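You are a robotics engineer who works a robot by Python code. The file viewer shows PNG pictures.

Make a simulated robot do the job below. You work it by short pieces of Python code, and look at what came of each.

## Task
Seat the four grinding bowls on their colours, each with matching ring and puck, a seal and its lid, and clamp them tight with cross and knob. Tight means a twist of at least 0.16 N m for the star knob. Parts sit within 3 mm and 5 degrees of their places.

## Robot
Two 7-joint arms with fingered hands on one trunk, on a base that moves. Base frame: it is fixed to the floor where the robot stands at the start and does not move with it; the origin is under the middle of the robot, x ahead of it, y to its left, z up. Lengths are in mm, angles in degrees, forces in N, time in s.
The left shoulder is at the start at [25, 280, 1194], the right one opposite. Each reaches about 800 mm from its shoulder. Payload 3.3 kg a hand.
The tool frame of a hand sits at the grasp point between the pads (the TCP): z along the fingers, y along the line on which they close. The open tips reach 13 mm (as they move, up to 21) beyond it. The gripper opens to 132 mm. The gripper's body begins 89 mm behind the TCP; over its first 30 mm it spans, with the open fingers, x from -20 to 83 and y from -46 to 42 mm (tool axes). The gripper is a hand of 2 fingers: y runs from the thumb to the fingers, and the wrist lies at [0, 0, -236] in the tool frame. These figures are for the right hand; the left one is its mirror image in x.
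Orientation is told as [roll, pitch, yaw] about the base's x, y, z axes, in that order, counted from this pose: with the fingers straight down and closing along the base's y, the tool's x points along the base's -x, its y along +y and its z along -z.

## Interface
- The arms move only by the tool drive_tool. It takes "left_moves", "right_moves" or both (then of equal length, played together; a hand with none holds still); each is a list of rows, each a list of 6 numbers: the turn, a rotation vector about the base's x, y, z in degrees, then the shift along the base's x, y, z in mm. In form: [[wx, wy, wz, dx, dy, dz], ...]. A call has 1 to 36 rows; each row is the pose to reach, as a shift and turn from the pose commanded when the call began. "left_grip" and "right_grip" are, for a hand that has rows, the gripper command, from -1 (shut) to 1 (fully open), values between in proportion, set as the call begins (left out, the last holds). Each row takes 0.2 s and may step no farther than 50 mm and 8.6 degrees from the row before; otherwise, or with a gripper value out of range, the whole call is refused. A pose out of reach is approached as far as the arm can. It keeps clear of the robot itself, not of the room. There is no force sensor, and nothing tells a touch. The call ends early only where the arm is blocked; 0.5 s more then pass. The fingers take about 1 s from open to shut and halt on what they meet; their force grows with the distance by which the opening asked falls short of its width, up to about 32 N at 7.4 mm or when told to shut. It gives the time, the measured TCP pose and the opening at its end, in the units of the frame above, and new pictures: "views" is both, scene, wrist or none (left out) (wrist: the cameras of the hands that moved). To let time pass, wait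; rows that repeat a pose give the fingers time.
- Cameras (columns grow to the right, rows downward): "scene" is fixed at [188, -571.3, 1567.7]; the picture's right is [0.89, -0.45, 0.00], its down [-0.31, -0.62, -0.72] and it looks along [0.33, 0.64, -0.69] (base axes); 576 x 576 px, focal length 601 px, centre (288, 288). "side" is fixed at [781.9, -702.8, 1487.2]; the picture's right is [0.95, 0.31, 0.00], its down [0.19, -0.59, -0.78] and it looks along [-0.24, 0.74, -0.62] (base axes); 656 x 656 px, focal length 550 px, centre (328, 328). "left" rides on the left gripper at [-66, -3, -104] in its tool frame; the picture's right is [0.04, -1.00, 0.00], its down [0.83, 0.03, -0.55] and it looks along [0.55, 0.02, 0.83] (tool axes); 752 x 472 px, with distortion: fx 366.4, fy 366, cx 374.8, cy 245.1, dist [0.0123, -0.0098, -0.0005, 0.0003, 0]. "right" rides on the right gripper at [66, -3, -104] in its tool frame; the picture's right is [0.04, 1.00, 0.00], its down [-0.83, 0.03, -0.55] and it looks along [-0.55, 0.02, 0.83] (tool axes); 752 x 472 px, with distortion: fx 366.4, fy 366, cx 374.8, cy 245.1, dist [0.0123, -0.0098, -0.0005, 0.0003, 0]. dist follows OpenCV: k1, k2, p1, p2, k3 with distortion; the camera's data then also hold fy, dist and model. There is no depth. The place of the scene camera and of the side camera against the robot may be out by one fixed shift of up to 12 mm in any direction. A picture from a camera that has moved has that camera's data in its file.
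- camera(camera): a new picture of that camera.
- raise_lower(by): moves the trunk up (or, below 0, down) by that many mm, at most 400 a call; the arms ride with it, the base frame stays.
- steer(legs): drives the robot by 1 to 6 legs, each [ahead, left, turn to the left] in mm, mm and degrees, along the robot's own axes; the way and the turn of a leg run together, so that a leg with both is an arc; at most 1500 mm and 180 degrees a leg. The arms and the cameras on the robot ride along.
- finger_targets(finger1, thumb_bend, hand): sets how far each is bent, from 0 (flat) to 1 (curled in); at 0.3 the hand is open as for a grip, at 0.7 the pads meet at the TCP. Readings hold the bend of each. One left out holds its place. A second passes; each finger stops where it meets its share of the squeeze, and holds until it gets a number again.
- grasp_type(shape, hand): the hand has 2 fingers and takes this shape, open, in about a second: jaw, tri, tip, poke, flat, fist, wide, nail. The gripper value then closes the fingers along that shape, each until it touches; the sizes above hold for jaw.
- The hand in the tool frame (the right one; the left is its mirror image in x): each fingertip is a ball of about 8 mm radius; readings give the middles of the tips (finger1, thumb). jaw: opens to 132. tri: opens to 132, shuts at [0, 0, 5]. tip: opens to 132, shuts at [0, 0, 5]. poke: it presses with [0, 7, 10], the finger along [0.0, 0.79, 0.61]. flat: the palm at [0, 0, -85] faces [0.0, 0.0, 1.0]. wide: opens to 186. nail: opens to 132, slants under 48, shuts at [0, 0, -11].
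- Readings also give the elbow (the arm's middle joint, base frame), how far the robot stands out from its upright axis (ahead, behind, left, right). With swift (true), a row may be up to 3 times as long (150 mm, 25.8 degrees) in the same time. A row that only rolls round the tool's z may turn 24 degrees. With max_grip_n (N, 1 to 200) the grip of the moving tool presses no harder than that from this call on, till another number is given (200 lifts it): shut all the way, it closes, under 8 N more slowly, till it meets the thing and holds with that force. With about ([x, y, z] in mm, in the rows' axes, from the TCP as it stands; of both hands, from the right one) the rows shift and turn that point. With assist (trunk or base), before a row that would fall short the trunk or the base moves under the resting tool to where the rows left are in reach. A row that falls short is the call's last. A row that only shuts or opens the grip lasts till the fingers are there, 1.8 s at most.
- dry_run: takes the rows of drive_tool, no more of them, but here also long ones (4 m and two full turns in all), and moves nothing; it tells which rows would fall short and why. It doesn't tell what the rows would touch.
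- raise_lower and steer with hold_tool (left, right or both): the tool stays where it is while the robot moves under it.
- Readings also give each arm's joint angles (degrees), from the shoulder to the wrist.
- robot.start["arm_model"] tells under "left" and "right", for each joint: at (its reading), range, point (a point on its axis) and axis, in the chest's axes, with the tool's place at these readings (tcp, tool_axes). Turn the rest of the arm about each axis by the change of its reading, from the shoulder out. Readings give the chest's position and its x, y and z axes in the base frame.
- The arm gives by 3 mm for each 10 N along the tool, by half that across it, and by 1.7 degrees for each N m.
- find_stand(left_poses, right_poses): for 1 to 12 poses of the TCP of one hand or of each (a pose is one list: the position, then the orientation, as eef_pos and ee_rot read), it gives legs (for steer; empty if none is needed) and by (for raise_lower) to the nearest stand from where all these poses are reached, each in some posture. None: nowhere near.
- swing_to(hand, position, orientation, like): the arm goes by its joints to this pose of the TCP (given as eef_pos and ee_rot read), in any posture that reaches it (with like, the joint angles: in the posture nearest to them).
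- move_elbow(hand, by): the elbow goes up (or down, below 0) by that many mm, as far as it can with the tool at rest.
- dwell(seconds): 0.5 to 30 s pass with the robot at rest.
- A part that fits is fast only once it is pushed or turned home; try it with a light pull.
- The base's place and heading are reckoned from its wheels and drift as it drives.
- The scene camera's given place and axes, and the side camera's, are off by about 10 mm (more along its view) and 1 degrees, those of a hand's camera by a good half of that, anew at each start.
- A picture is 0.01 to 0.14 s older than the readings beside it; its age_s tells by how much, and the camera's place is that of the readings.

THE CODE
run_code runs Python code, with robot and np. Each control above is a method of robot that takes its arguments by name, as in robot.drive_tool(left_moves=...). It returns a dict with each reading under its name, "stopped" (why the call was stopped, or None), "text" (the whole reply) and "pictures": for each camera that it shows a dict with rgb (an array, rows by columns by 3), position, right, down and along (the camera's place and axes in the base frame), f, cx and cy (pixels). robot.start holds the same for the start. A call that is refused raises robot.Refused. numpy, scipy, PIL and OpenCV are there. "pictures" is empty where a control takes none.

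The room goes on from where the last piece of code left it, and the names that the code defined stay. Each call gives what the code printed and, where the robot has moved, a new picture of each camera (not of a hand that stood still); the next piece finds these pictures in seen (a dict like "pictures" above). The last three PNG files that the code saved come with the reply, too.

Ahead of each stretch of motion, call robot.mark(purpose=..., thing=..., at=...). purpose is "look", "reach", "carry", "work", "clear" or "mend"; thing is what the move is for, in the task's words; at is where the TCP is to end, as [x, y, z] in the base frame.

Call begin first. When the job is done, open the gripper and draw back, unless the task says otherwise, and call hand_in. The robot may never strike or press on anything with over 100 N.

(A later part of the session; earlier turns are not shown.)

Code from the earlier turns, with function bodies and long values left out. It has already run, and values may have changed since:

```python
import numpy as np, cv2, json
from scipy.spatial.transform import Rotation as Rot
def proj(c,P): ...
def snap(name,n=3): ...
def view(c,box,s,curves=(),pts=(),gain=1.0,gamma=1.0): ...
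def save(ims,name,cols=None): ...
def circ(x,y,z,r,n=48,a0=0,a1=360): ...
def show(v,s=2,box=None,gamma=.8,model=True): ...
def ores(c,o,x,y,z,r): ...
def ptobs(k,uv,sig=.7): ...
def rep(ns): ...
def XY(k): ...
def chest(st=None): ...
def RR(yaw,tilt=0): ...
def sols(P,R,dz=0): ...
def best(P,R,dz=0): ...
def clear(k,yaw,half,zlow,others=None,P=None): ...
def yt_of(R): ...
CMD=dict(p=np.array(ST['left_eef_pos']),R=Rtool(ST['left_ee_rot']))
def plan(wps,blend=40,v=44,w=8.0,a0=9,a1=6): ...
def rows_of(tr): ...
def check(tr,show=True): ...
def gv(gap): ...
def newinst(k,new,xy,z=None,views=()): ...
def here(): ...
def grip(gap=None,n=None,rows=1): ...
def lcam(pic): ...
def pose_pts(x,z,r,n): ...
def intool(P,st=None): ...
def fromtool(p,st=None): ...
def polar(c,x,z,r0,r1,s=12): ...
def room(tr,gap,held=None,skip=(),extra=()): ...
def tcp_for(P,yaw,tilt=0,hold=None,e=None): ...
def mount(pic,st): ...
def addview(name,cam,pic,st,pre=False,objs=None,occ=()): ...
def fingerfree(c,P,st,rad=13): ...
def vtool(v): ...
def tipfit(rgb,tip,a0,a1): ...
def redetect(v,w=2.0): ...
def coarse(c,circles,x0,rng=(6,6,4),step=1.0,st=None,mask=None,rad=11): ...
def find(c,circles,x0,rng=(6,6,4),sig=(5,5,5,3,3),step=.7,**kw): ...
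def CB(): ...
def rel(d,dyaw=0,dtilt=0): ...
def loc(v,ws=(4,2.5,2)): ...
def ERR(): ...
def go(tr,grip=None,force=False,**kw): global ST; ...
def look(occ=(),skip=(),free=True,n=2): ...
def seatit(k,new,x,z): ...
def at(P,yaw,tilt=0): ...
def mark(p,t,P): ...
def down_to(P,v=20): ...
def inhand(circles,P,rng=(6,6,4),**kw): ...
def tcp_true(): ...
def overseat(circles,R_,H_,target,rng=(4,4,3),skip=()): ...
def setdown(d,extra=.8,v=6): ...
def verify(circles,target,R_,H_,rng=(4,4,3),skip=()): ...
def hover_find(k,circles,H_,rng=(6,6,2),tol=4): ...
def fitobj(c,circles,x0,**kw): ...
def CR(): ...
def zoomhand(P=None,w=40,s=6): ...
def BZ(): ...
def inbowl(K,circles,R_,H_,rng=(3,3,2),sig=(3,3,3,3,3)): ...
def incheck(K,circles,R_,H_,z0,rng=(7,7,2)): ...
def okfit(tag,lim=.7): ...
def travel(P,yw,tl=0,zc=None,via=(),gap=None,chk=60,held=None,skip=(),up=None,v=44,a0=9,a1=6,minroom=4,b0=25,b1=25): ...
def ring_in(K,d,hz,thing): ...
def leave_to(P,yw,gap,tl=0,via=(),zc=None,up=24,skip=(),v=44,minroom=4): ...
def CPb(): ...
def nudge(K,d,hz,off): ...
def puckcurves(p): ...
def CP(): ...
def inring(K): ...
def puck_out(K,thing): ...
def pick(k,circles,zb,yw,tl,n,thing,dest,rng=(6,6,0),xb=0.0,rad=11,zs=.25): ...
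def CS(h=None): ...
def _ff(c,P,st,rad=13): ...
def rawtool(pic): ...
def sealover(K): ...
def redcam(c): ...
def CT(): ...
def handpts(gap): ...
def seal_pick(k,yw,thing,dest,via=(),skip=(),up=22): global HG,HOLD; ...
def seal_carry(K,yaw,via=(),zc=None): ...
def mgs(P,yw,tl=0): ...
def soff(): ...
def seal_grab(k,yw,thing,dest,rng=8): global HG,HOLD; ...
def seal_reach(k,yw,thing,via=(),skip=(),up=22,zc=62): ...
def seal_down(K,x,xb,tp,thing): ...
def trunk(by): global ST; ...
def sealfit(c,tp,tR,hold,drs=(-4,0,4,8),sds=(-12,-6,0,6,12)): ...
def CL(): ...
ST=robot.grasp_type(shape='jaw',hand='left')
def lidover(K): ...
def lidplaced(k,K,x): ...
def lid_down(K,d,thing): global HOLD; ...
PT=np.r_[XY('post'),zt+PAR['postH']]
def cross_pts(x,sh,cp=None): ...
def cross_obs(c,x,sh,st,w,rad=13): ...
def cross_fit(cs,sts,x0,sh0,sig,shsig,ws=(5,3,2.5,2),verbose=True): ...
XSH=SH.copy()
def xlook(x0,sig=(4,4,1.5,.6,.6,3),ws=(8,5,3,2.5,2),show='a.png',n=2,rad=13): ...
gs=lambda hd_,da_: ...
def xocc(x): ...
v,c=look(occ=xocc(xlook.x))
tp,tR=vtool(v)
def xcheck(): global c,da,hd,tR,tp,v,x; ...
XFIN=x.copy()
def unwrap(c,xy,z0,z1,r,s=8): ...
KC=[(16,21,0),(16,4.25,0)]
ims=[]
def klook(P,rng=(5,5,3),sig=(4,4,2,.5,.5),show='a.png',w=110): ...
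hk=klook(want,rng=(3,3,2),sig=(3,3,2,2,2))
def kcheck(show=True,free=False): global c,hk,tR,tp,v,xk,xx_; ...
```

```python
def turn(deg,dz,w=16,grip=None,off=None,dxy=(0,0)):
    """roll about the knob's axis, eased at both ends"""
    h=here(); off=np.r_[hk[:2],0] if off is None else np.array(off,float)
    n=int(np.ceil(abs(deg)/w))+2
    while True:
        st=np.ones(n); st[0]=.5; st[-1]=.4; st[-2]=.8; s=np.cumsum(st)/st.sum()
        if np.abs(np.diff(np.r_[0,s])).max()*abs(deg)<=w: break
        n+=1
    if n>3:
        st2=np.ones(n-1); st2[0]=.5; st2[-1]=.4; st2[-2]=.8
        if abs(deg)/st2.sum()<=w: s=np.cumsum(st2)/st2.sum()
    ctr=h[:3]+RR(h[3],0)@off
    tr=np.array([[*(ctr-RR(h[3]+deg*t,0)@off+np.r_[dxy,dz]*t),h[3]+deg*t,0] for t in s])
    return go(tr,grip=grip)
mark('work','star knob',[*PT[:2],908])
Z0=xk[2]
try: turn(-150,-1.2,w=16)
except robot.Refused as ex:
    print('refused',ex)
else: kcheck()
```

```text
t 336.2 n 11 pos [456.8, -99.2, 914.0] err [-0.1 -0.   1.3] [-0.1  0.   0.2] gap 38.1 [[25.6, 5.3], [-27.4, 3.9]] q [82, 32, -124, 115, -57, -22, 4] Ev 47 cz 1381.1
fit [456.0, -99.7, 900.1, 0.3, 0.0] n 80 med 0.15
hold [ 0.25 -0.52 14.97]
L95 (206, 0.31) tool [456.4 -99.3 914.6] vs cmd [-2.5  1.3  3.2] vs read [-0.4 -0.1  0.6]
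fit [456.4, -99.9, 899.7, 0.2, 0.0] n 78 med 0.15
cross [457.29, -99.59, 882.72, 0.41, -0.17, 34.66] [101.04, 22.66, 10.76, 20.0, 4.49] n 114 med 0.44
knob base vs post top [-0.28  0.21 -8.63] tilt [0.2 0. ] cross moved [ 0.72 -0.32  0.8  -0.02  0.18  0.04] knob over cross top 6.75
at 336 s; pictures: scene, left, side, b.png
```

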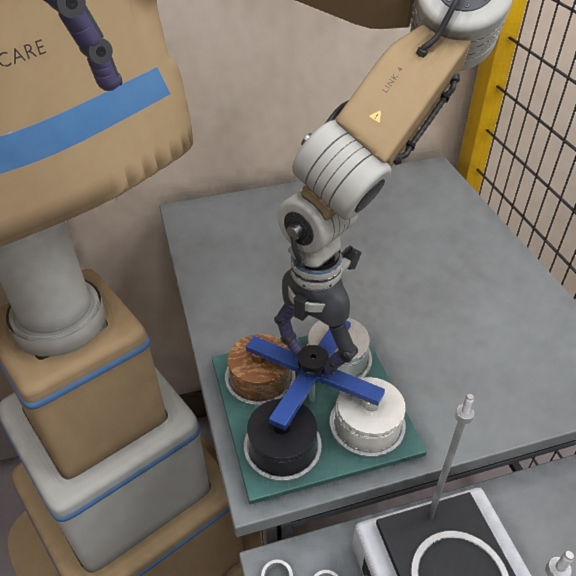

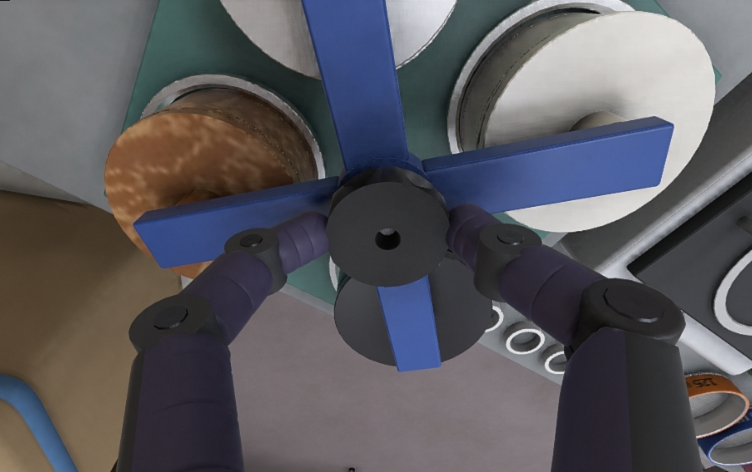

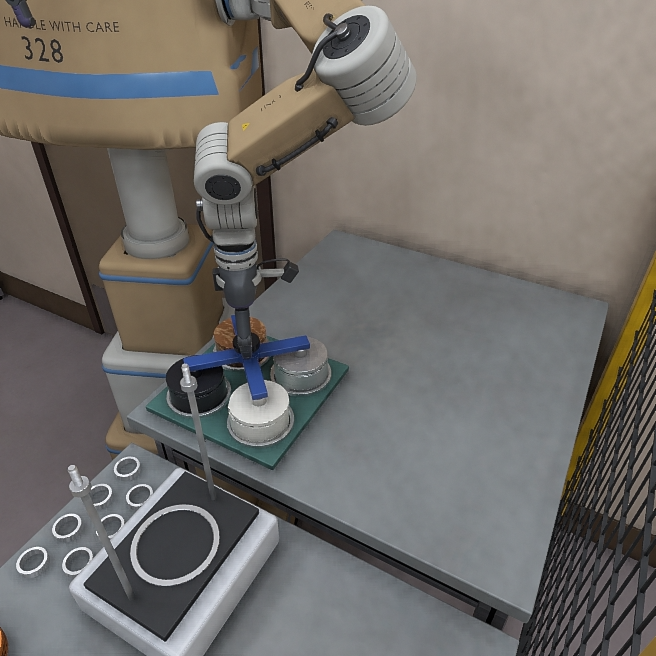

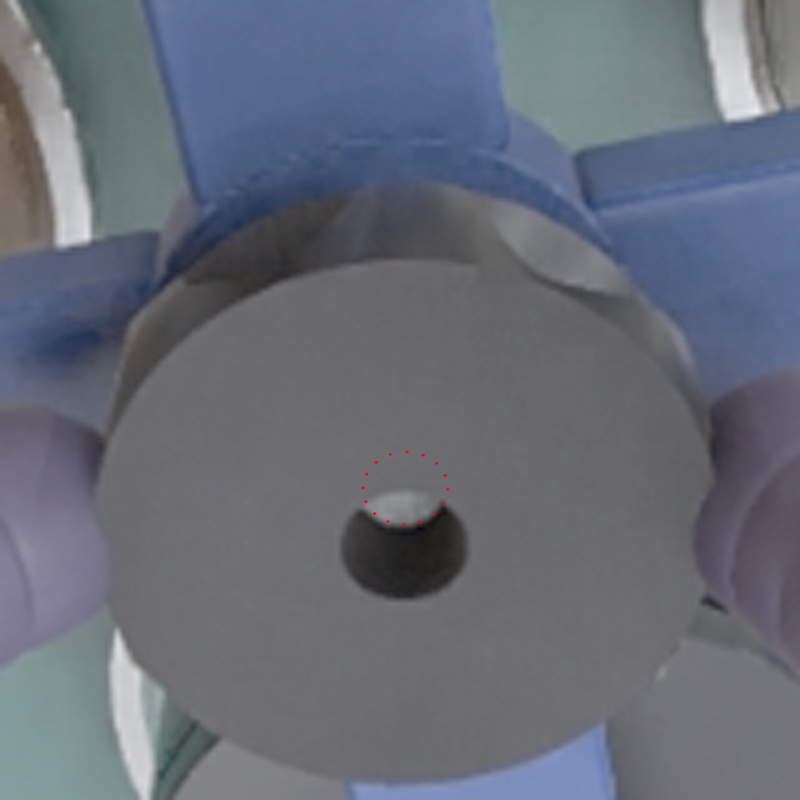

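```python
turn(-165,-.1,w=20)
kcheck()
```

```text
t 338.5 n 10 pos [456.0, -100.8, 913.9] err [-1.  -0.5  1.3] [-0.1  0.1  0.2] gap 38.9 [[25.6, 5.3], [-27.4, 3.9]] q [84, 30, -128, 115, -53, -21, -161] Ev 36 cz 1382.5
fit [457.7, -100.0, 900.4, -0.1, 0.0] n 86 med 0.15
hold [ 0.27 -0.28 14.5 ]
L96 (224, 0.36) tool [ 457.  -100.2  913.6] vs cmd [-2.   1.5  2.2] vs read [ 1.   0.6 -0.3]
fit [456.9, -99.9, 899.1, -0.1, 0.1] n 84 med 0.15
cross [457.2, -99.62, 882.59, 0.18, 0.01, 35.03] [101.04, 22.66, 10.75, 20.0, 4.49] n 121 med 0.56
knob base vs post top [ 0.31  0.29 -9.17] tilt [-0.1  0.1] cross moved [ 0.63 -0.35  0.68 -0.25  0.35  0.41] knob over cross top 6.2
at 339 s; pictures: scene, left, side, b.png
```

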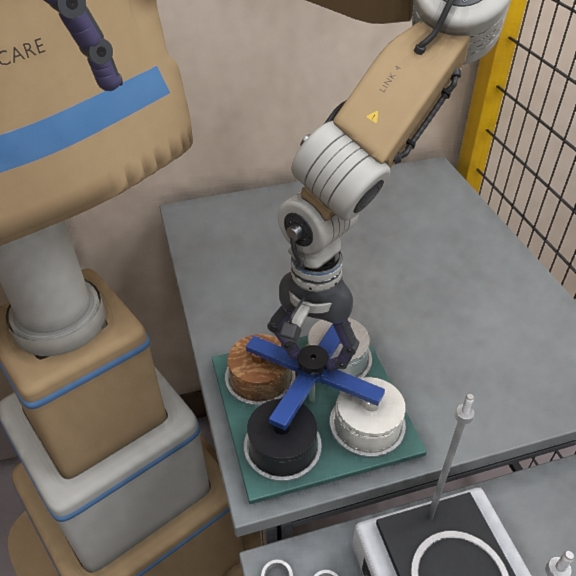

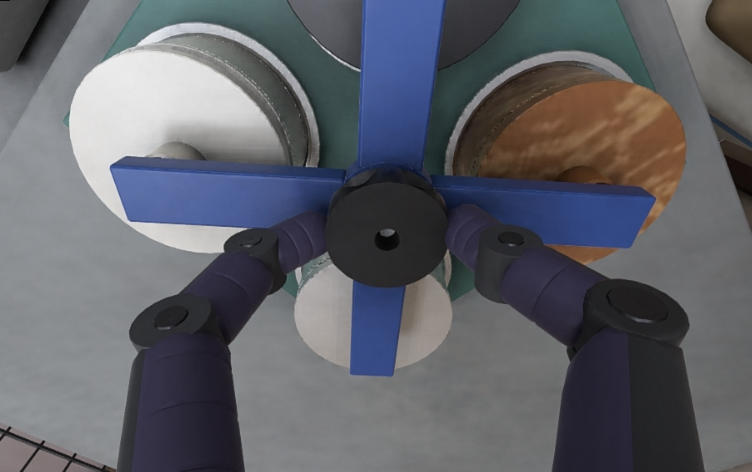

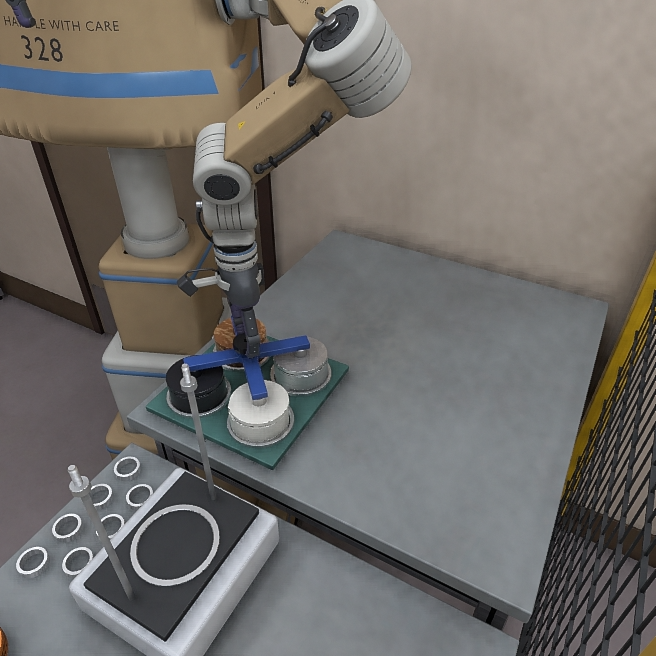

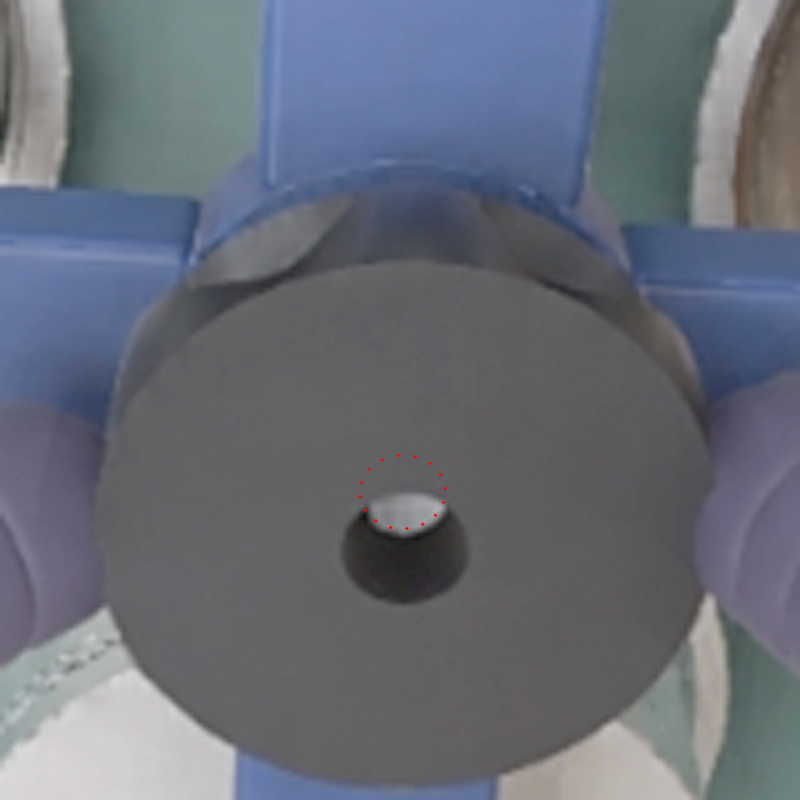

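```python
def prof(deg,w):
    n=3
    while True:
        st=np.ones(n); st[0]=.45; st[1]=.85; st[-1]=.35; st[-2]=.8
        if abs(deg)/st.sum()<=w: return np.cumsum(st)/st.sum()
        n+=1
AX=PT[:2]+[.1,.2]           # the knob's axis as seen
EF=np.array([-2.0,1.3,1.0]) # free-air offset of the tool from its command here
def rewind(deg,zbase,zb=16.2,gap=50,w=23):
    h=here(); P=np.r_[AX,zbase+zb]-EF-RR(h[3]+deg,0)@[.25,-.4,0]
    tr=np.array([[*h[:2],(h[2]+P[2])/2,*h[3:]]]+[[*(h[:2]+(P[:2]-h[:2])*t),P[2],h[3]+deg*t,0] for t in prof(deg,w)])
    return go(tr,grip=gv(gap))
def turn(deg,dz,w=22):
    h=here(); off=np.r_[hk[:2],0]; ctr=h[:3]+RR(h[3],0)@off
    return go(np.array([[*(ctr-RR(h[3]+deg*t,0)@off+np.r_[0,0,dz]*t),h[3]+deg*t,0] for t in prof(deg,w)]))
def kview(w=75,s=4): 
    u=proj(c,xk[:3]+[0,0,12])[0]; return view(c,(u[0]-w,u[1]-w,u[0]+w,u[1]+w*.9),s,gamma=.5)
TURNED=315
rewind(300,xk[2]); hk=np.array([.25,-.4,16.2]); kcheck(show=False); ims=[kview()]
grip(n=16); kcheck(show=False); ims.append(kview())
save(ims,'b.png')
```

```text
16 rows; margins [25, 24, 24, 24, 24, 24, 24, 24] q7 [-165.0, -91.0, -2.0, 87.0] left hand would fall short: row 10, 11, 12, 13, 14, 15, 16 (row 10: joint 3, 7 at its end (1 is at the shoulder); short by 1.0 mm and 157.0 degrees; another posture of the arm reaches the last pose; with assist the robot looks for a place from which the rows are in reach)
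Traceback (most recent call last):
  File "code110", line 19, in <module>
    rewind(300,xk[2]); hk=np.array([.25,-.4,16.2]); kcheck(show=False); ims=[kview()]
    ~~~~~~^^^^^^^^^^^
  File "code110", line 12, in rewind
    return go(tr,grip=gv(gap))
  File "code32", line 7, in go
    if not force: assert check(tr,False)
                         ~~~~~^^^^^^^^^^
AssertionError
at 339 s; pictures: scene, side
```

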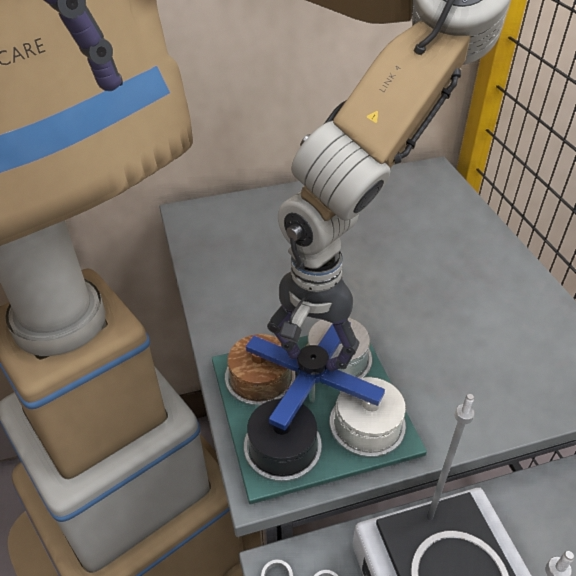

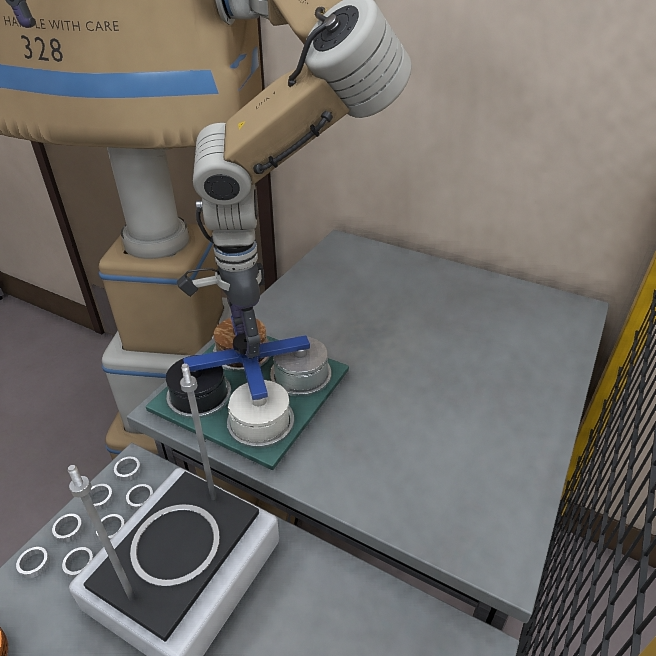

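```python
_rows_of=rows_of
def rows_of(tr):
    tr=np.array(tr)
    if abs(CMD['yt'][1])<1e-9 and np.abs(tr[:,4]).max()<1e-9:
        return [list(map(float,np.r_[0,0,x[3]-CMD['yt'][0],x[:3]-CMD['p']].round(3))) for x in tr]
    return _rows_of(tr)
t_=np.array([rel([1,2,3],40)]); print(rows_of(t_),_rows_of(t_))
assert np.allclose(rows_of(t_),_rows_of(t_),atol=.01)
rewind(300,xk[2]); hk=np.array([.25,-.4,16.2]); kcheck(show=False); ims=[kview()]
grip(n=16); kcheck(show=False); ims.append(kview())
save(ims,'b.png')
```

```text
[[0.0, 0.0, 40.0, 1.0, 2.0, 3.0]] [[0.0, 0.0, 40.0, 1.0, 2.0, 3.0]]
t 342.2 n 16 pos [455.5, -100.8, 916.7] err [-0.8 -0.7  1.1] [0.1 0.3 0.1] gap 49.4 [[32.8, 5.7], [-34.1, 4.7]] q [68, 37, -103, 114, -72, -26, 133] Ev 78 cz 1383.0
fit [456.5, -100.3, 900.0, -0.0, 0.2] n 99 med 0.15
hold [ 0.35 -0.22 16.48]
L97 (171, 0.27) tool [ 456.5 -100.1  915.8] vs cmd [-1.8  1.4  1.5] vs read [ 1.   0.7 -0.9]
fit [456.9, -100.0, 899.3, -0.1, 0.2] n 99 med 0.15
cross [457.29, -99.2, 882.93, 0.28, 0.06, 34.8] [101.05, 22.65, 10.75, 20.0, 4.49] n 89 med 0.32
knob base vs post top [ 0.24  0.17 -8.98] tilt [-0.1  0.2] cross moved [ 0.72  0.07  1.02 -0.15  0.4   0.18] knob over cross top 6.39
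t 343.5 n 1 pos [455.6, -100.7, 916.4] err [-0.7 -0.6  0.8] [ 0.   0.3 -0.2] gap 37.3 [[26.3, 4.3], [-26.4, 4.0]] q [68, 37, -103, 114, -72, -26, 133] Ev 78 cz 1383.0
fit [456.3, -100.8, 899.8, 0.1, 0.4] n 83 med 0.13
hold [ 0.15 -0.1  16.13]
L98 (177, 0.33) tool [456.6 -99.9 915.6] vs cmd [-1.7  1.6  1.3] vs read [ 1.   0.8 -0.8]
fit [456.8, -99.9, 899.4, 0.1, 0.3] n 84 med 0.14
cross [457.35, -99.29, 882.95, 0.3, -0.01, 34.77] [101.05, 22.65, 10.75, 20.0, 4.49] n 83 med 0.45
knob base vs post top [ 0.13  0.28 -8.84] tilt [0.1 0.3] cross moved [ 0.78 -0.01  1.03 -0.13  0.33  0.15] knob over cross top 6.54
at 343 s; pictures: scene, left, side, b.png
```

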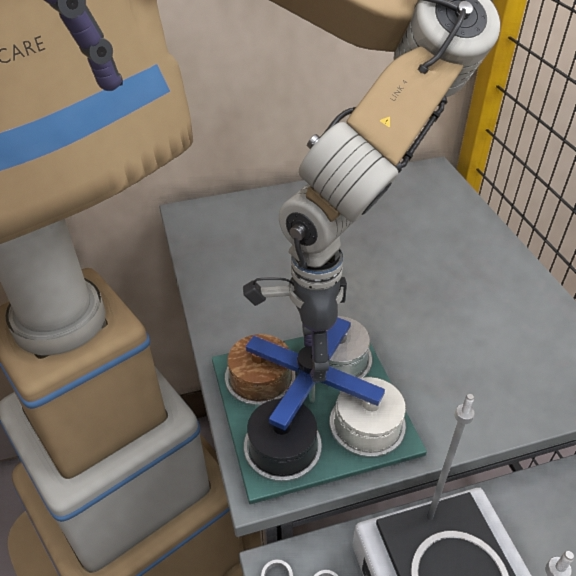

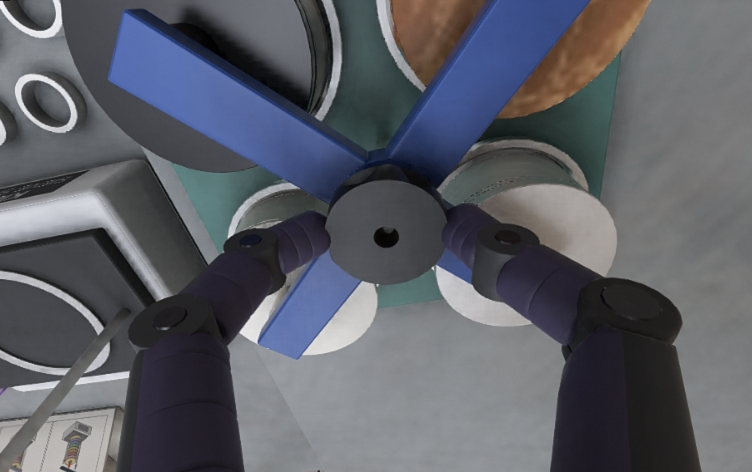

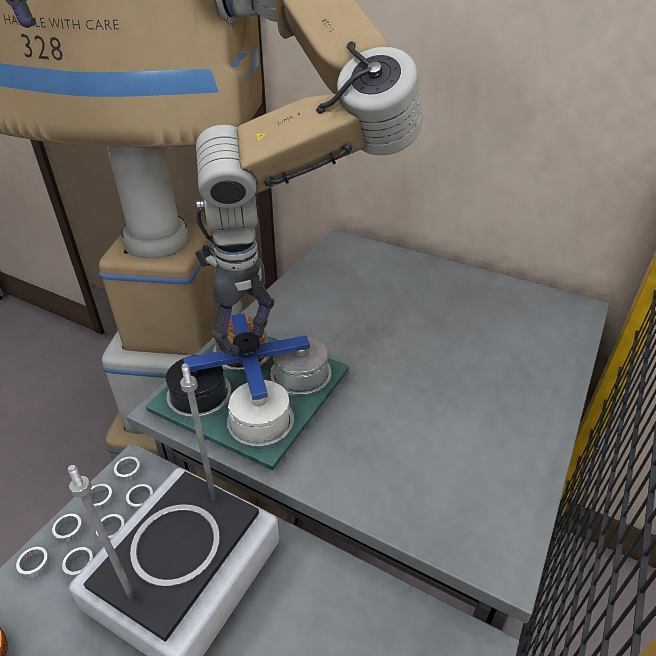

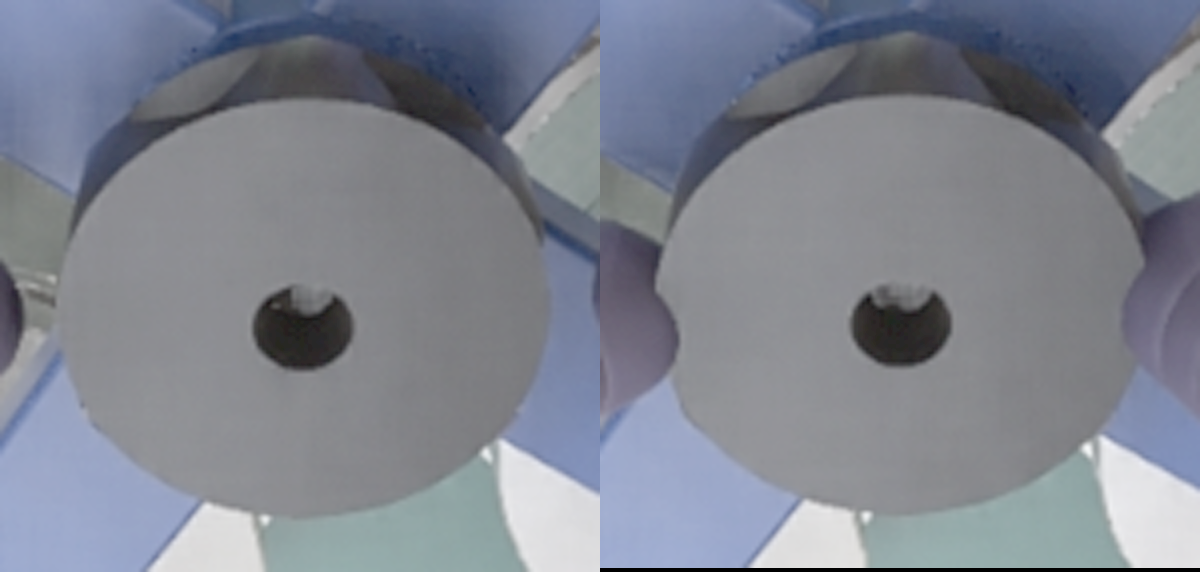

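```python
turn(-300,-1.5); TURNED+=300
kcheck(show=False); ims=[kview()]; save(ims,'b.png'); print(TURNED,'expected',round(-8.08-TURNED/360*1.25,2))
```

```text
t 347.2 n 16 pos [457.3, -100.7, 914.2] err [ 0.8 -0.5  0.1] [ 0.2  0.3 -0. ] gap 37.4 [[26.3, 4.3], [-26.4, 4.0]] q [84, 29, -129, 115, -52, -21, -161] Ev 38 cz 1383.2
fit [457.0, -99.3, 898.2, 0.0, -0.0] n 80 med 0.15
hold [ 0.46 -0.08 16.2 ]
L99 (226, 0.36) tool [ 456.9 -100.2  914.1] vs cmd [-1.6  1.5  1.3] vs read [-0.4  0.5 -0.1]
fit [457.1, -99.7, 897.9, 0.0, 0.0] n 80 med 0.15
cross [457.26, -99.57, 882.53, 0.16, 0.01, 34.97] [101.04, 22.66, 10.75, 20.0, 4.49] n 120 med 0.59
knob base vs post top [  0.47   0.42 -10.44] tilt [0. 0.] cross moved [ 0.68 -0.29  0.62 -0.27  0.36  0.35] knob over cross top 4.94
615 expected -10.22
at 347 s; pictures: scene, left, side, b.png
```

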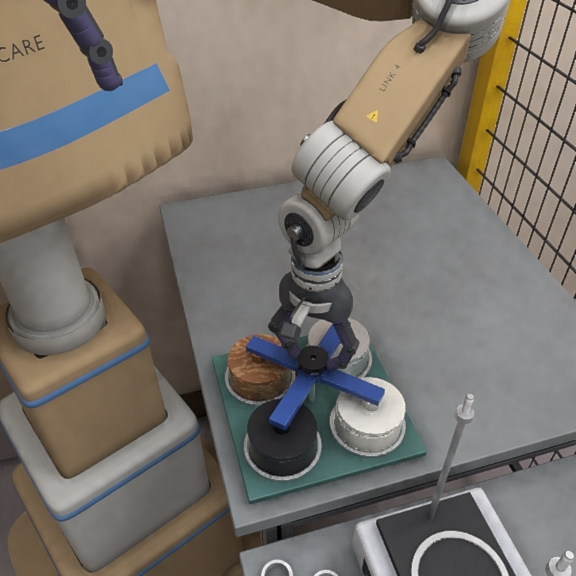

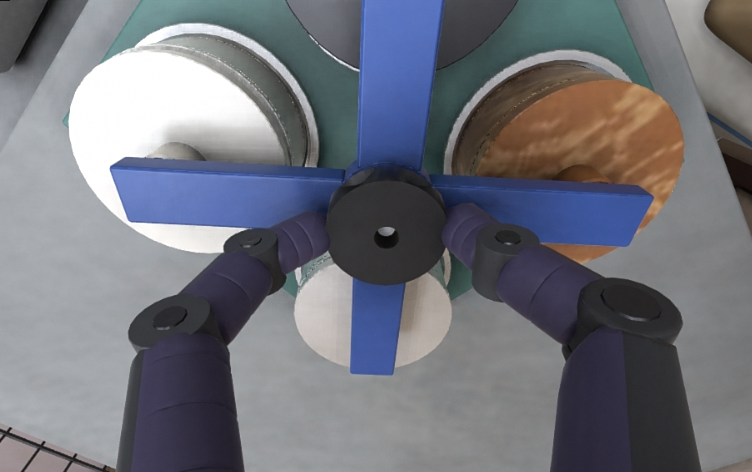

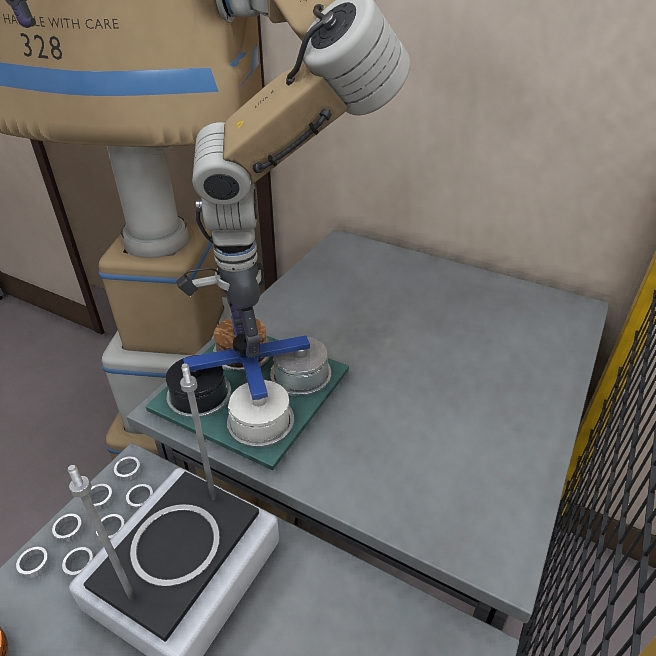

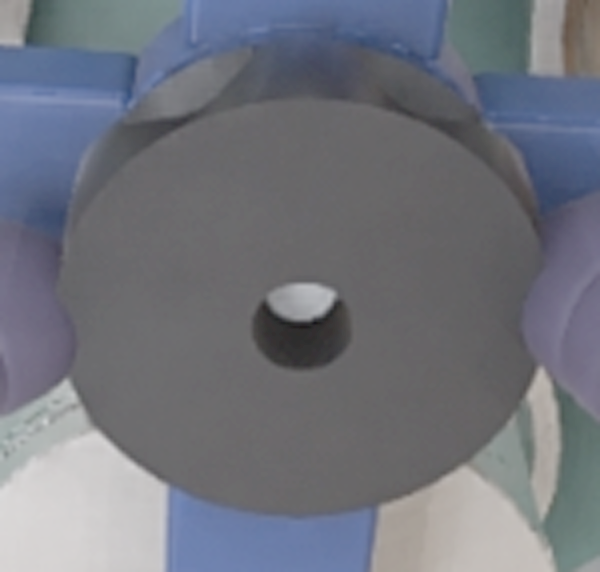

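```python
ims=[]
def stroke(deg=300):
    global hk,TURNED
    z=xk[2]; rewind(300,z); grip(n=16); hk=klook([.25,-.3,16.2],rng=(2,2,2),sig=(3,3,3,3,3),show=None)
    assert abs(hk[2]-16.2)<1.3 and np.hypot(*hk[:2])<1.3,hk
    turn(-deg,-deg/360*1.3-.3); TURNED+=deg; kcheck(show=False); ims.append(kview())
    print('== turned',TURNED,'sank',round(z-xk[2],2),'base',xk[2].round(2),'cross ang',xx_[5].round(2)); return z-xk[2]
for i in range(2):
    if stroke()<.6: break
save(ims,'b.png')
```

```text
t 351.6 n 16 pos [457.2, -100.6, 914.6] err [ 0.9 -0.5  0.3] [0.  0.4 0.3] gap 50.4 [[32.5, 5.5], [-34.2, 4.8]] q [70, 36, -106, 114, -70, -26, 134] Ev 79 cz 1382.7
t 352.5 n 1 pos [457.2, -100.7, 914.6] err [ 0.9 -0.6  0.3] [-0.1  0.4  0.2] gap 39.2 [[26.5, 5.0], [-27.6, 5.1]] q [70, 36, -105, 114, -70, -26, 134] Ev 79 cz 1382.7
fit [456.6, -99.4, 898.1, -0.1, 0.2] n 85 med 0.15
hold [ 0.57 -0.36 16.34]
t 356.1 n 16 pos [456.0, -99.5, 912.5] err [-0.8  1.1 -0.4] [-0.3  0.2  0.3] gap 37.9 [[25.2, 5.2], [-26.9, 3.7]] q [84, 30, -128, 115, -53, -22, -161] Ev 41 cz 1382.9
fit [457.6, -99.1, 896.8, -0.0, -0.0] n 83 med 0.14
hold [ 0.77 -0.23 16.06]
L100 (225, 0.33) tool [ 456.7 -100.3  912.8] vs cmd [-2.1  1.7  1.1] vs read [ 0.7 -0.8  0.3]
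fit [457.1, -99.6, 896.7, -0.1, -0.0] n 81 med 0.13
cross [457.18, -99.49, 882.42, 0.13, -0.06, 35.01] [101.04, 22.66, 10.75, 20.0, 4.49] n 120 med 0.59
knob base vs post top [  0.43   0.5  -11.56] tilt [-0.1 -0. ] cross moved [ 0.61 -0.22  0.51 -0.3   0.28  0.39] knob over cross top 3.81
== turned 915 sank 1.12 base 896.73 cross ang 35.01
t 360.3 n 16 pos [456.4, -100.2, 914.0] err [ 0.1 -0.1  0.8] [0.2 0.3 0.3] gap 49.3 [[31.8, 5.5], [-32.9, 4.3]] q [67, 36, -102, 113, -72, -27, 133] Ev 79 cz 1383.3
t 361.5 n 1 pos [456.3, -100.1, 913.5] err [-0.   0.   0.3] [0.1 0.3 0.1] gap 39.0 [[27.8, 5.2], [-26.5, 4.0]] q [67, 36, -103, 113, -72, -27, 133] Ev 79 cz 1383.3
fit [457.1, -99.4, 897.8, -0.2, 0.1] n 87 med 0.14
hold [ 1.1  -0.16 16.04]
t 365.1 n 16 pos [457.3, -101.5, 911.8] err [ 0.6 -0.3 -0. ] [ 0.   0.  -0.1] gap 38.7 [[26.8, 4.2], [-26.5, 4.0]] q [84, 29, -129, 114, -52, -21, -162] Ev 37 cz 1384.5
fit [458.3, -99.8, 895.1, -0.0, -0.1] n 80 med 0.15
hold [ 1.03 -0.31 15.98]
L101 (233, 0.41) tool [ 456.6 -100.8  911.7] vs cmd [-2.1  1.8  1.2] vs read [-0.7  0.7 -0.1]
fit [457.1, -99.9, 895.8, -0.1, 0.1] n 81 med 0.14
cross [457.31, -99.66, 882.47, 0.24, 0.03, 34.98] [101.04, 22.66, 10.75, 20.0, 4.49] n 119 med 0.51
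knob base vs post top [  0.5    0.29 -12.53] tilt [-0.1  0.1] cross moved [ 0.73 -0.39  0.55 -0.19  0.37  0.36] knob over cross top 2.85
== turned 1215 sank 0.97 base 895.76 cross ang 34.98
at 365 s; pictures: scene, side, b.png
```

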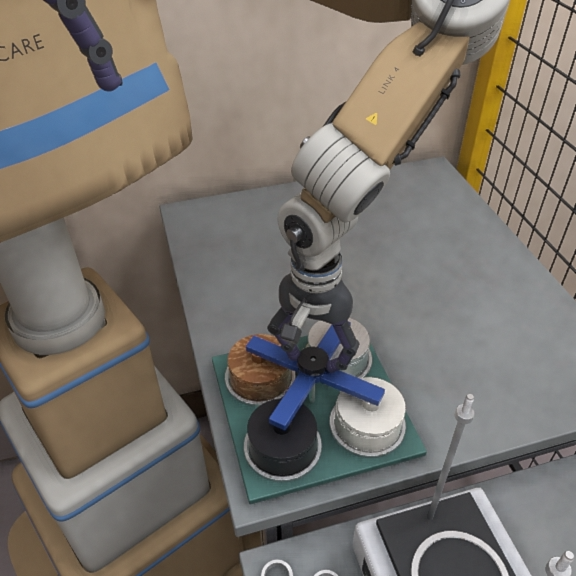

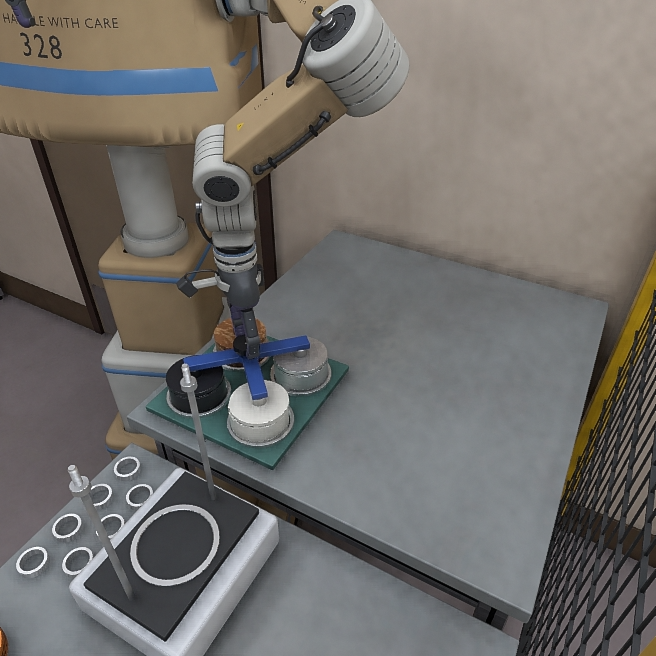

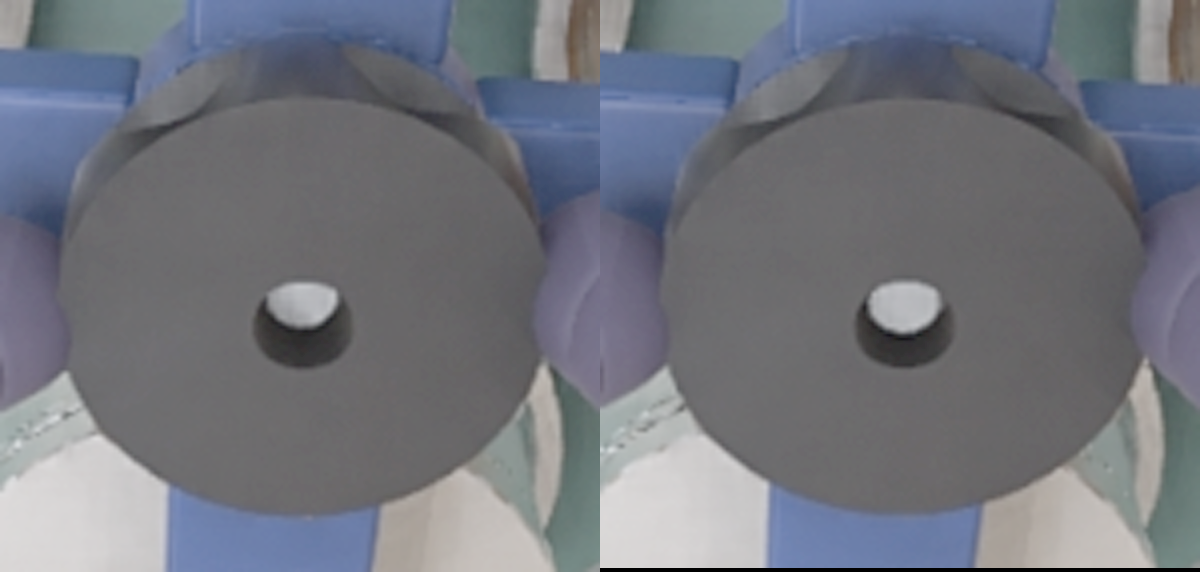

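```python
AX=np.array([457.0,-99.9]); ims=[]
REF=dict(c=c,xk=xk.copy(),yaw=here()[3])
stroke()
def kside(c,xk,yaw):
    a=np.radians(yaw+np.arange(75,-75,-.15)); zz=np.arange(17.5,1,-.1); A,Z=np.meshgrid(a,zz)
    P=np.c_[xk[0]+21*np.cos(A).ravel(),xk[1]+21*np.sin(A).ravel(),xk[2]+Z.ravel()]; uv=proj(c,P).astype(np.float32)
    im=cv2.remap(c['rgb'],uv[:,0].reshape(A.shape),uv[:,1].reshape(A.shape),cv2.INTER_CUBIC); im=np.clip((im/255.)**.5*330,0,255).astype(np.uint8)
    for d in range(-60,61,15): cv2.line(im,(int((75-d)/.15),0),(int((75-d)/.15),14 if d%30 else 24),(0,255,0))
    return im
SIDES=[kside(**REF),kside(c,xk,here()[3])]
save(SIDES,'a.png',1); save(ims,'b.png')
```

```text
t 369.4 n 16 pos [457.5, -99.6, 912.0] err [ 0.9  0.5 -0.2] [-0.1 -0.1  0.1] gap 50.4 [[32.7, 5.5], [-32.4, 4.1]] q [68, 36, -104, 113, -71, -27, 133] Ev 79 cz 1384.9
t 370.6 n 1 pos [457.6, -99.6, 911.7] err [ 1.   0.5 -0.5] [ 0.   0.  -0.1] gap 37.7 [[25.4, 4.5], [-25.5, 3.8]] q [68, 36, -104, 113, -71, -27, 133] Ev 78 cz 1384.8
fit [456.1, -100.2, 896.6, 0.0, 0.3] n 82 med 0.12
hold [-0.58  0.09 15.65]
t 374.3 n 16 pos [463.2, -93.3, 910.7] err [ 6.8  6.2 -0.1] [ 0.7 -0.5  0.7] gap 36.6 [[25.4, 4.5], [-25.0, 3.6]] q [84, 29, -129, 115, -54, -21, -160] Ev 40 cz 1382.6
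fit [460.6, -93.7, 892.1, -0.1, -0.5] n 9 med 0.32
hold [-2.52 -0.96 17.16]
L102 (208, 0.37) tool [462.9 -93.3 910.2] vs cmd [4.5 7.7 0.6] vs read [-0.3  0.  -0.5]
fit [459.7, -93.5, 891.4, -1.6, 0.6] n 14 med 0.96
cross [457.23, -99.44, 882.55, 0.18, -0.03, 35.01] [101.04, 22.67, 10.75, 20.0, 4.49] n 121 med 0.65
knob base vs post top [  3.02   6.67 -16.85] tilt [-1.6  0.6] cross moved [ 0.66 -0.17  0.64 -0.25  0.31  0.39] knob over cross top -1.47
== turned 1515 sank 4.32 base 891.44 cross ang 35.01
at 374 s; pictures: scene, left, side, a.png, b.png
```

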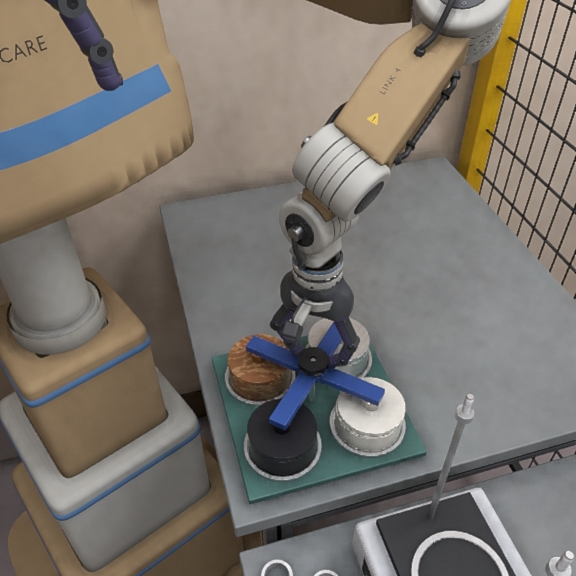

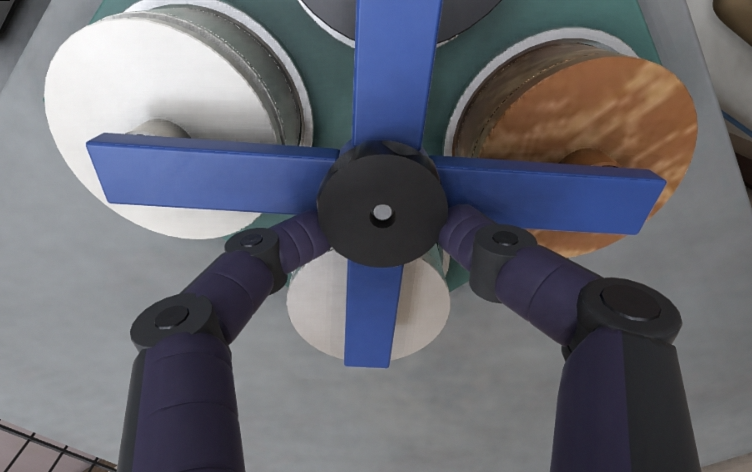

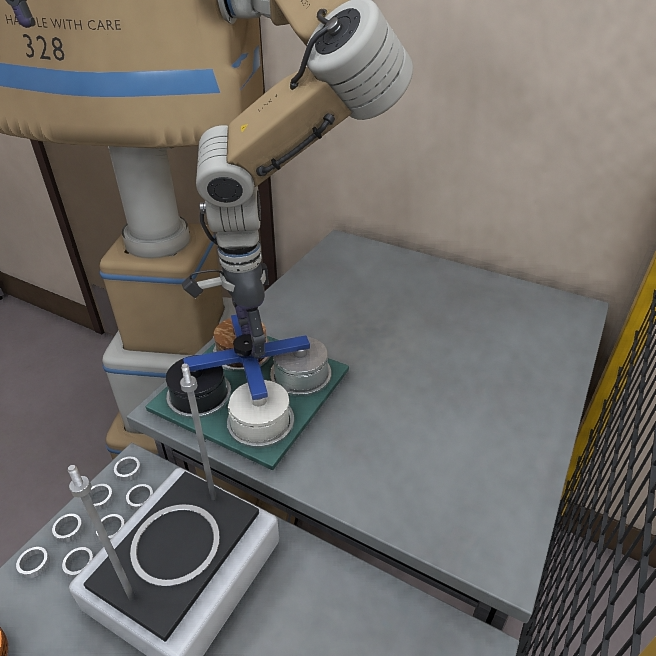

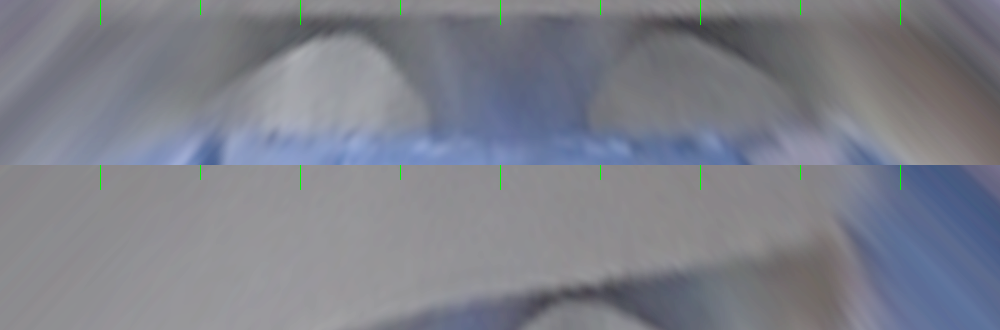

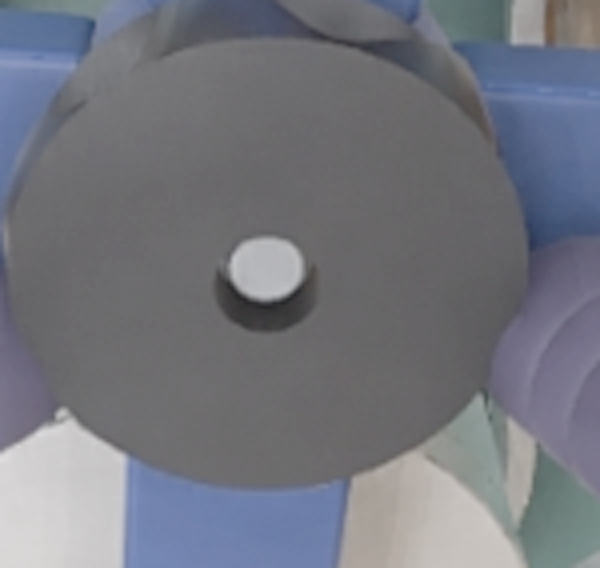

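```python
xk=find(c,KC,[*AX,894.8,0,0],rng=(2,2,2),step=.5,sig=(3,3,3,3,3),rad=11); print(xk.round(2),'in tool',(tR.T@(xk[:3]-tp)).round(2))
cv_=list(fitobj.curves)
SIDES=[kside(**REF),kside(c,xk,REF['yaw'])]
save(SIDES,'a.png',1)
u=proj(c,xk[:3]+[0,0,10])[0]; save(view(c,(u[0]-110,u[1]-90,u[0]+110,u[1]+90),5,cv_+[(circ(*PT[:2],PT[2],3,16),(255,0,0))],gamma=.5),'b.png')
print(ST['left_fingertips'],ST['left_ee_rot'],ST['text'][:900])
```

```text
fit [456.9, -99.7, 895.3, -0.4, 0.2] n 76 med 0.17
[456.93 -99.75 895.27  -0.36   0.22] in tool [-9.01  0.93 14.75]
[[0.3, 25.4, 4.5], [-0.2, -25.0, 3.6]] [-0.2, 0.9, -138.3] time: 374.3
left_eef_pos: [463.2, -93.3, 910.7]
left_ee_rot: [-0.2, 0.9, -138.3]
left_finger_gap: 36.6
left_shape: jaw
left_bend: [0.59, 0.59]
left_fingertips: [[0.3, 25.4, 4.5], [-0.2, -25.0, 3.6]]
left_joint angles: [83.7, 29.4, -128.6, 114.6, -53.9, -21.0, -160.2]
left_elbow: [619.4, -75.1, 1334.8]
right_eef_pos: [188.2, -168.7, 1371.0]
right_ee_rot: [-0.2, 0.1, -77.8]
right_finger_gap: 132.1
right_shape: jaw
right_bend: [0.3, 0.3]
right_fingertips: [[-0.4, 74.0, 5.7], [0.8, -74.1, 4.9]]
right_joint angles: [149.7, -4.8, -99.9, 82.8, -84.0, 60.8, 85.5]
right_elbow: [-21.8, -98.2, 1628.6]
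left joints allow a turn about the tool's z of: [10.0, -340.0]
trunk travel left (down, up): [-665.0, 96.0]
robot x, y, heading: [164.7, 113.9, -78.0]
stands out: [347.0, 291.0, 479.0, 332.0]
chest position: [169.1, 111.2, 1382.6]
chest axes: [[0.2116, -0.9774, -0.0032], [0.9774, 0.2116, -0.0032], [0.
at 374 s; pictures: a.png, b.png
```

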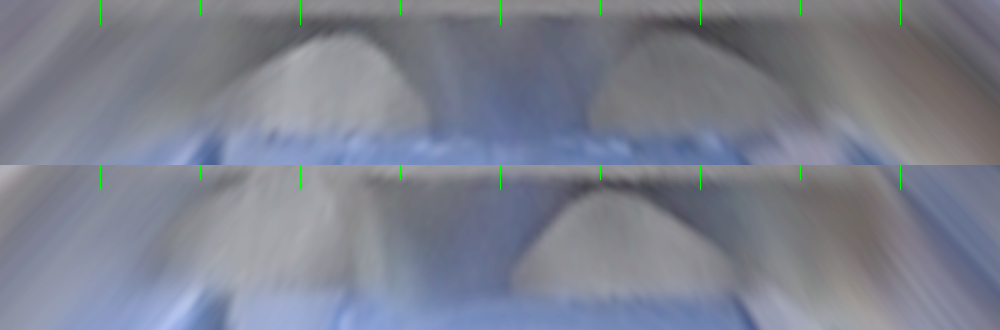

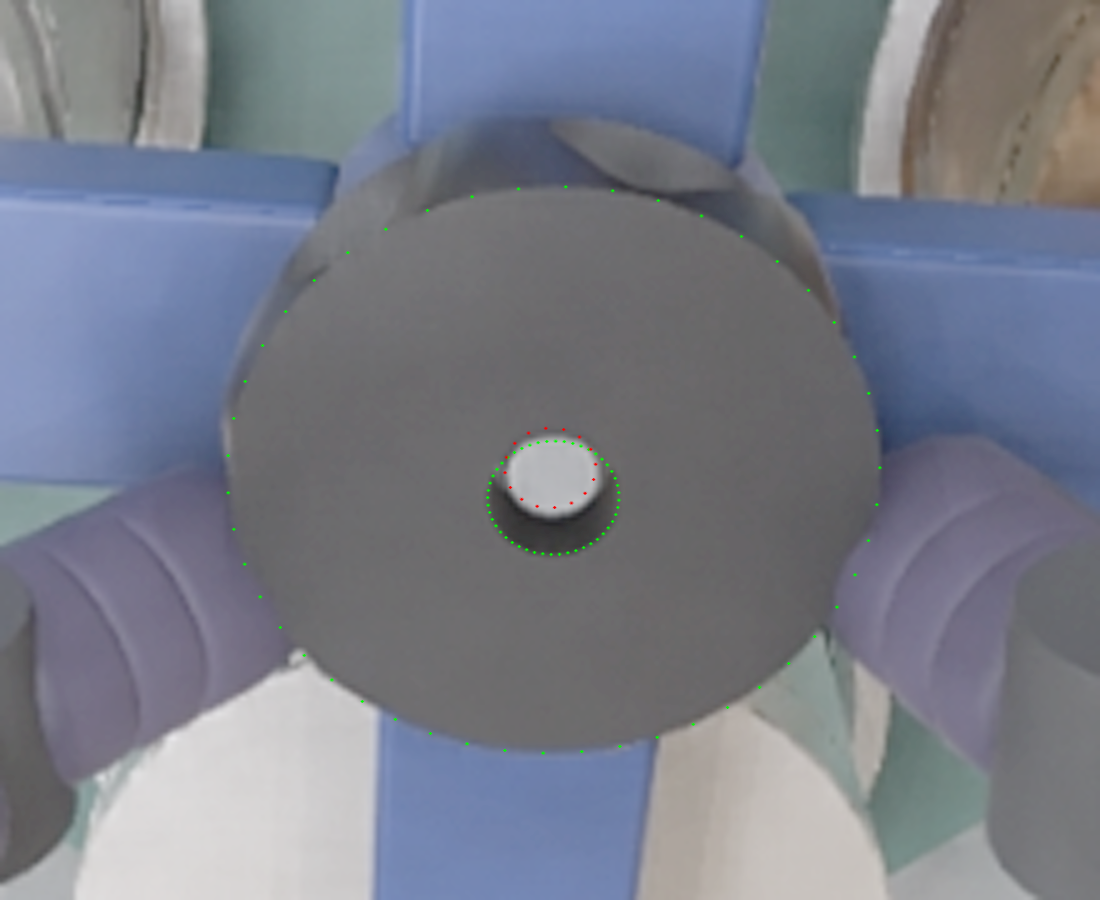

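```python
def yaw_vs_cross():
    """hand yaw from the cross's arms in the hand picture (camera in raw tool frame)"""
    out=[]
    for _ in range(2):
        pic=snap('left',3); c_=lcam(pic); p_,R_=rawtool(pic)
        st=dict(ST,occ=[(AX+(p_[:2]-tp[:2]),895,912,24)])
        x0=np.r_[XFIN[:3]+(p_-tp)+[.6,-.3,.5],0,0,35]
        x_,_=cross_fit([c_],[st],x0,XSH,(2,2,1.5,1,1,3),[.01]*5,ws=(5,3,2.5,2),verbose=False)
        Rm=Rot.from_rotvec(np.radians([x_[3],x_[4],0])).as_matrix(); Rr=Rm.T@R_
        out.append(np.degrees(np.arctan2(-Rr[0,1],Rr[1,1]))-x_[5])
    return np.round(out,2)
y0=yaw_vs_cross(); r0=ST['left_ee_rot']; q0=ST['left_joint angles']
grip(gap=52)
hk=np.array([0,0,16.]); kcheck(show=False)
y1=yaw_vs_cross(); print(y0,y1,'spring back',(y1.mean()-y0.mean()).round(2),r0,ST['left_ee_rot'],q0,ST['left_joint angles'])
SIDES=[kside(**REF),SIDES[1],kside(c,xk,REF['yaw'])]; save(SIDES,'a.png',1); save(kview(),'b.png')
```

```text
t 375.5 n 1 pos [455.7, -99.8, 911.5] err [-0.7 -0.3  0.7] [0.  0.3 0.1] gap 52.5 [[33.8, 5.2], [-35.3, 5.0]] q [84, 30, -128, 115, -53, -22, -161] Ev 40 cz 1382.3
fit [457.1, -100.7, 894.6, -0.1, -0.2] n 94 med 0.15
hold [ 0.41  0.49 16.01]
L103 (239, 0.43) tool [456.5 -99.7 911. ] vs cmd [-2.   1.3  1.4] vs read [ 0.8  0.1 -0.5]
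fit [457.0, -99.8, 895.0, -0.1, -0.1] n 95 med 0.16
cross [457.09, -99.61, 882.43, 0.21, -0.14, 35.01] [101.04, 22.66, 10.75, 20.0, 4.49] n 114 med 0.52
knob base vs post top [  0.38   0.34 -13.31] tilt [-0.1 -0.1] cross moved [ 0.52 -0.34  0.52 -0.22  0.2   0.39] knob over cross top 2.06
[-173.41 -173.41] [-173.95 -173.95] spring back -0.54 [-0.2, 0.9, -138.3] [-0.2, -0.2, -138.9] [83.7, 29.4, -128.6, 114.6, -53.9, -21.0, -160.2] [83.7, 29.6, -128.4, 114.8, -52.9, -21.6, -161.2]
at 376 s; pictures: scene, left, side, a.png, b.png
```

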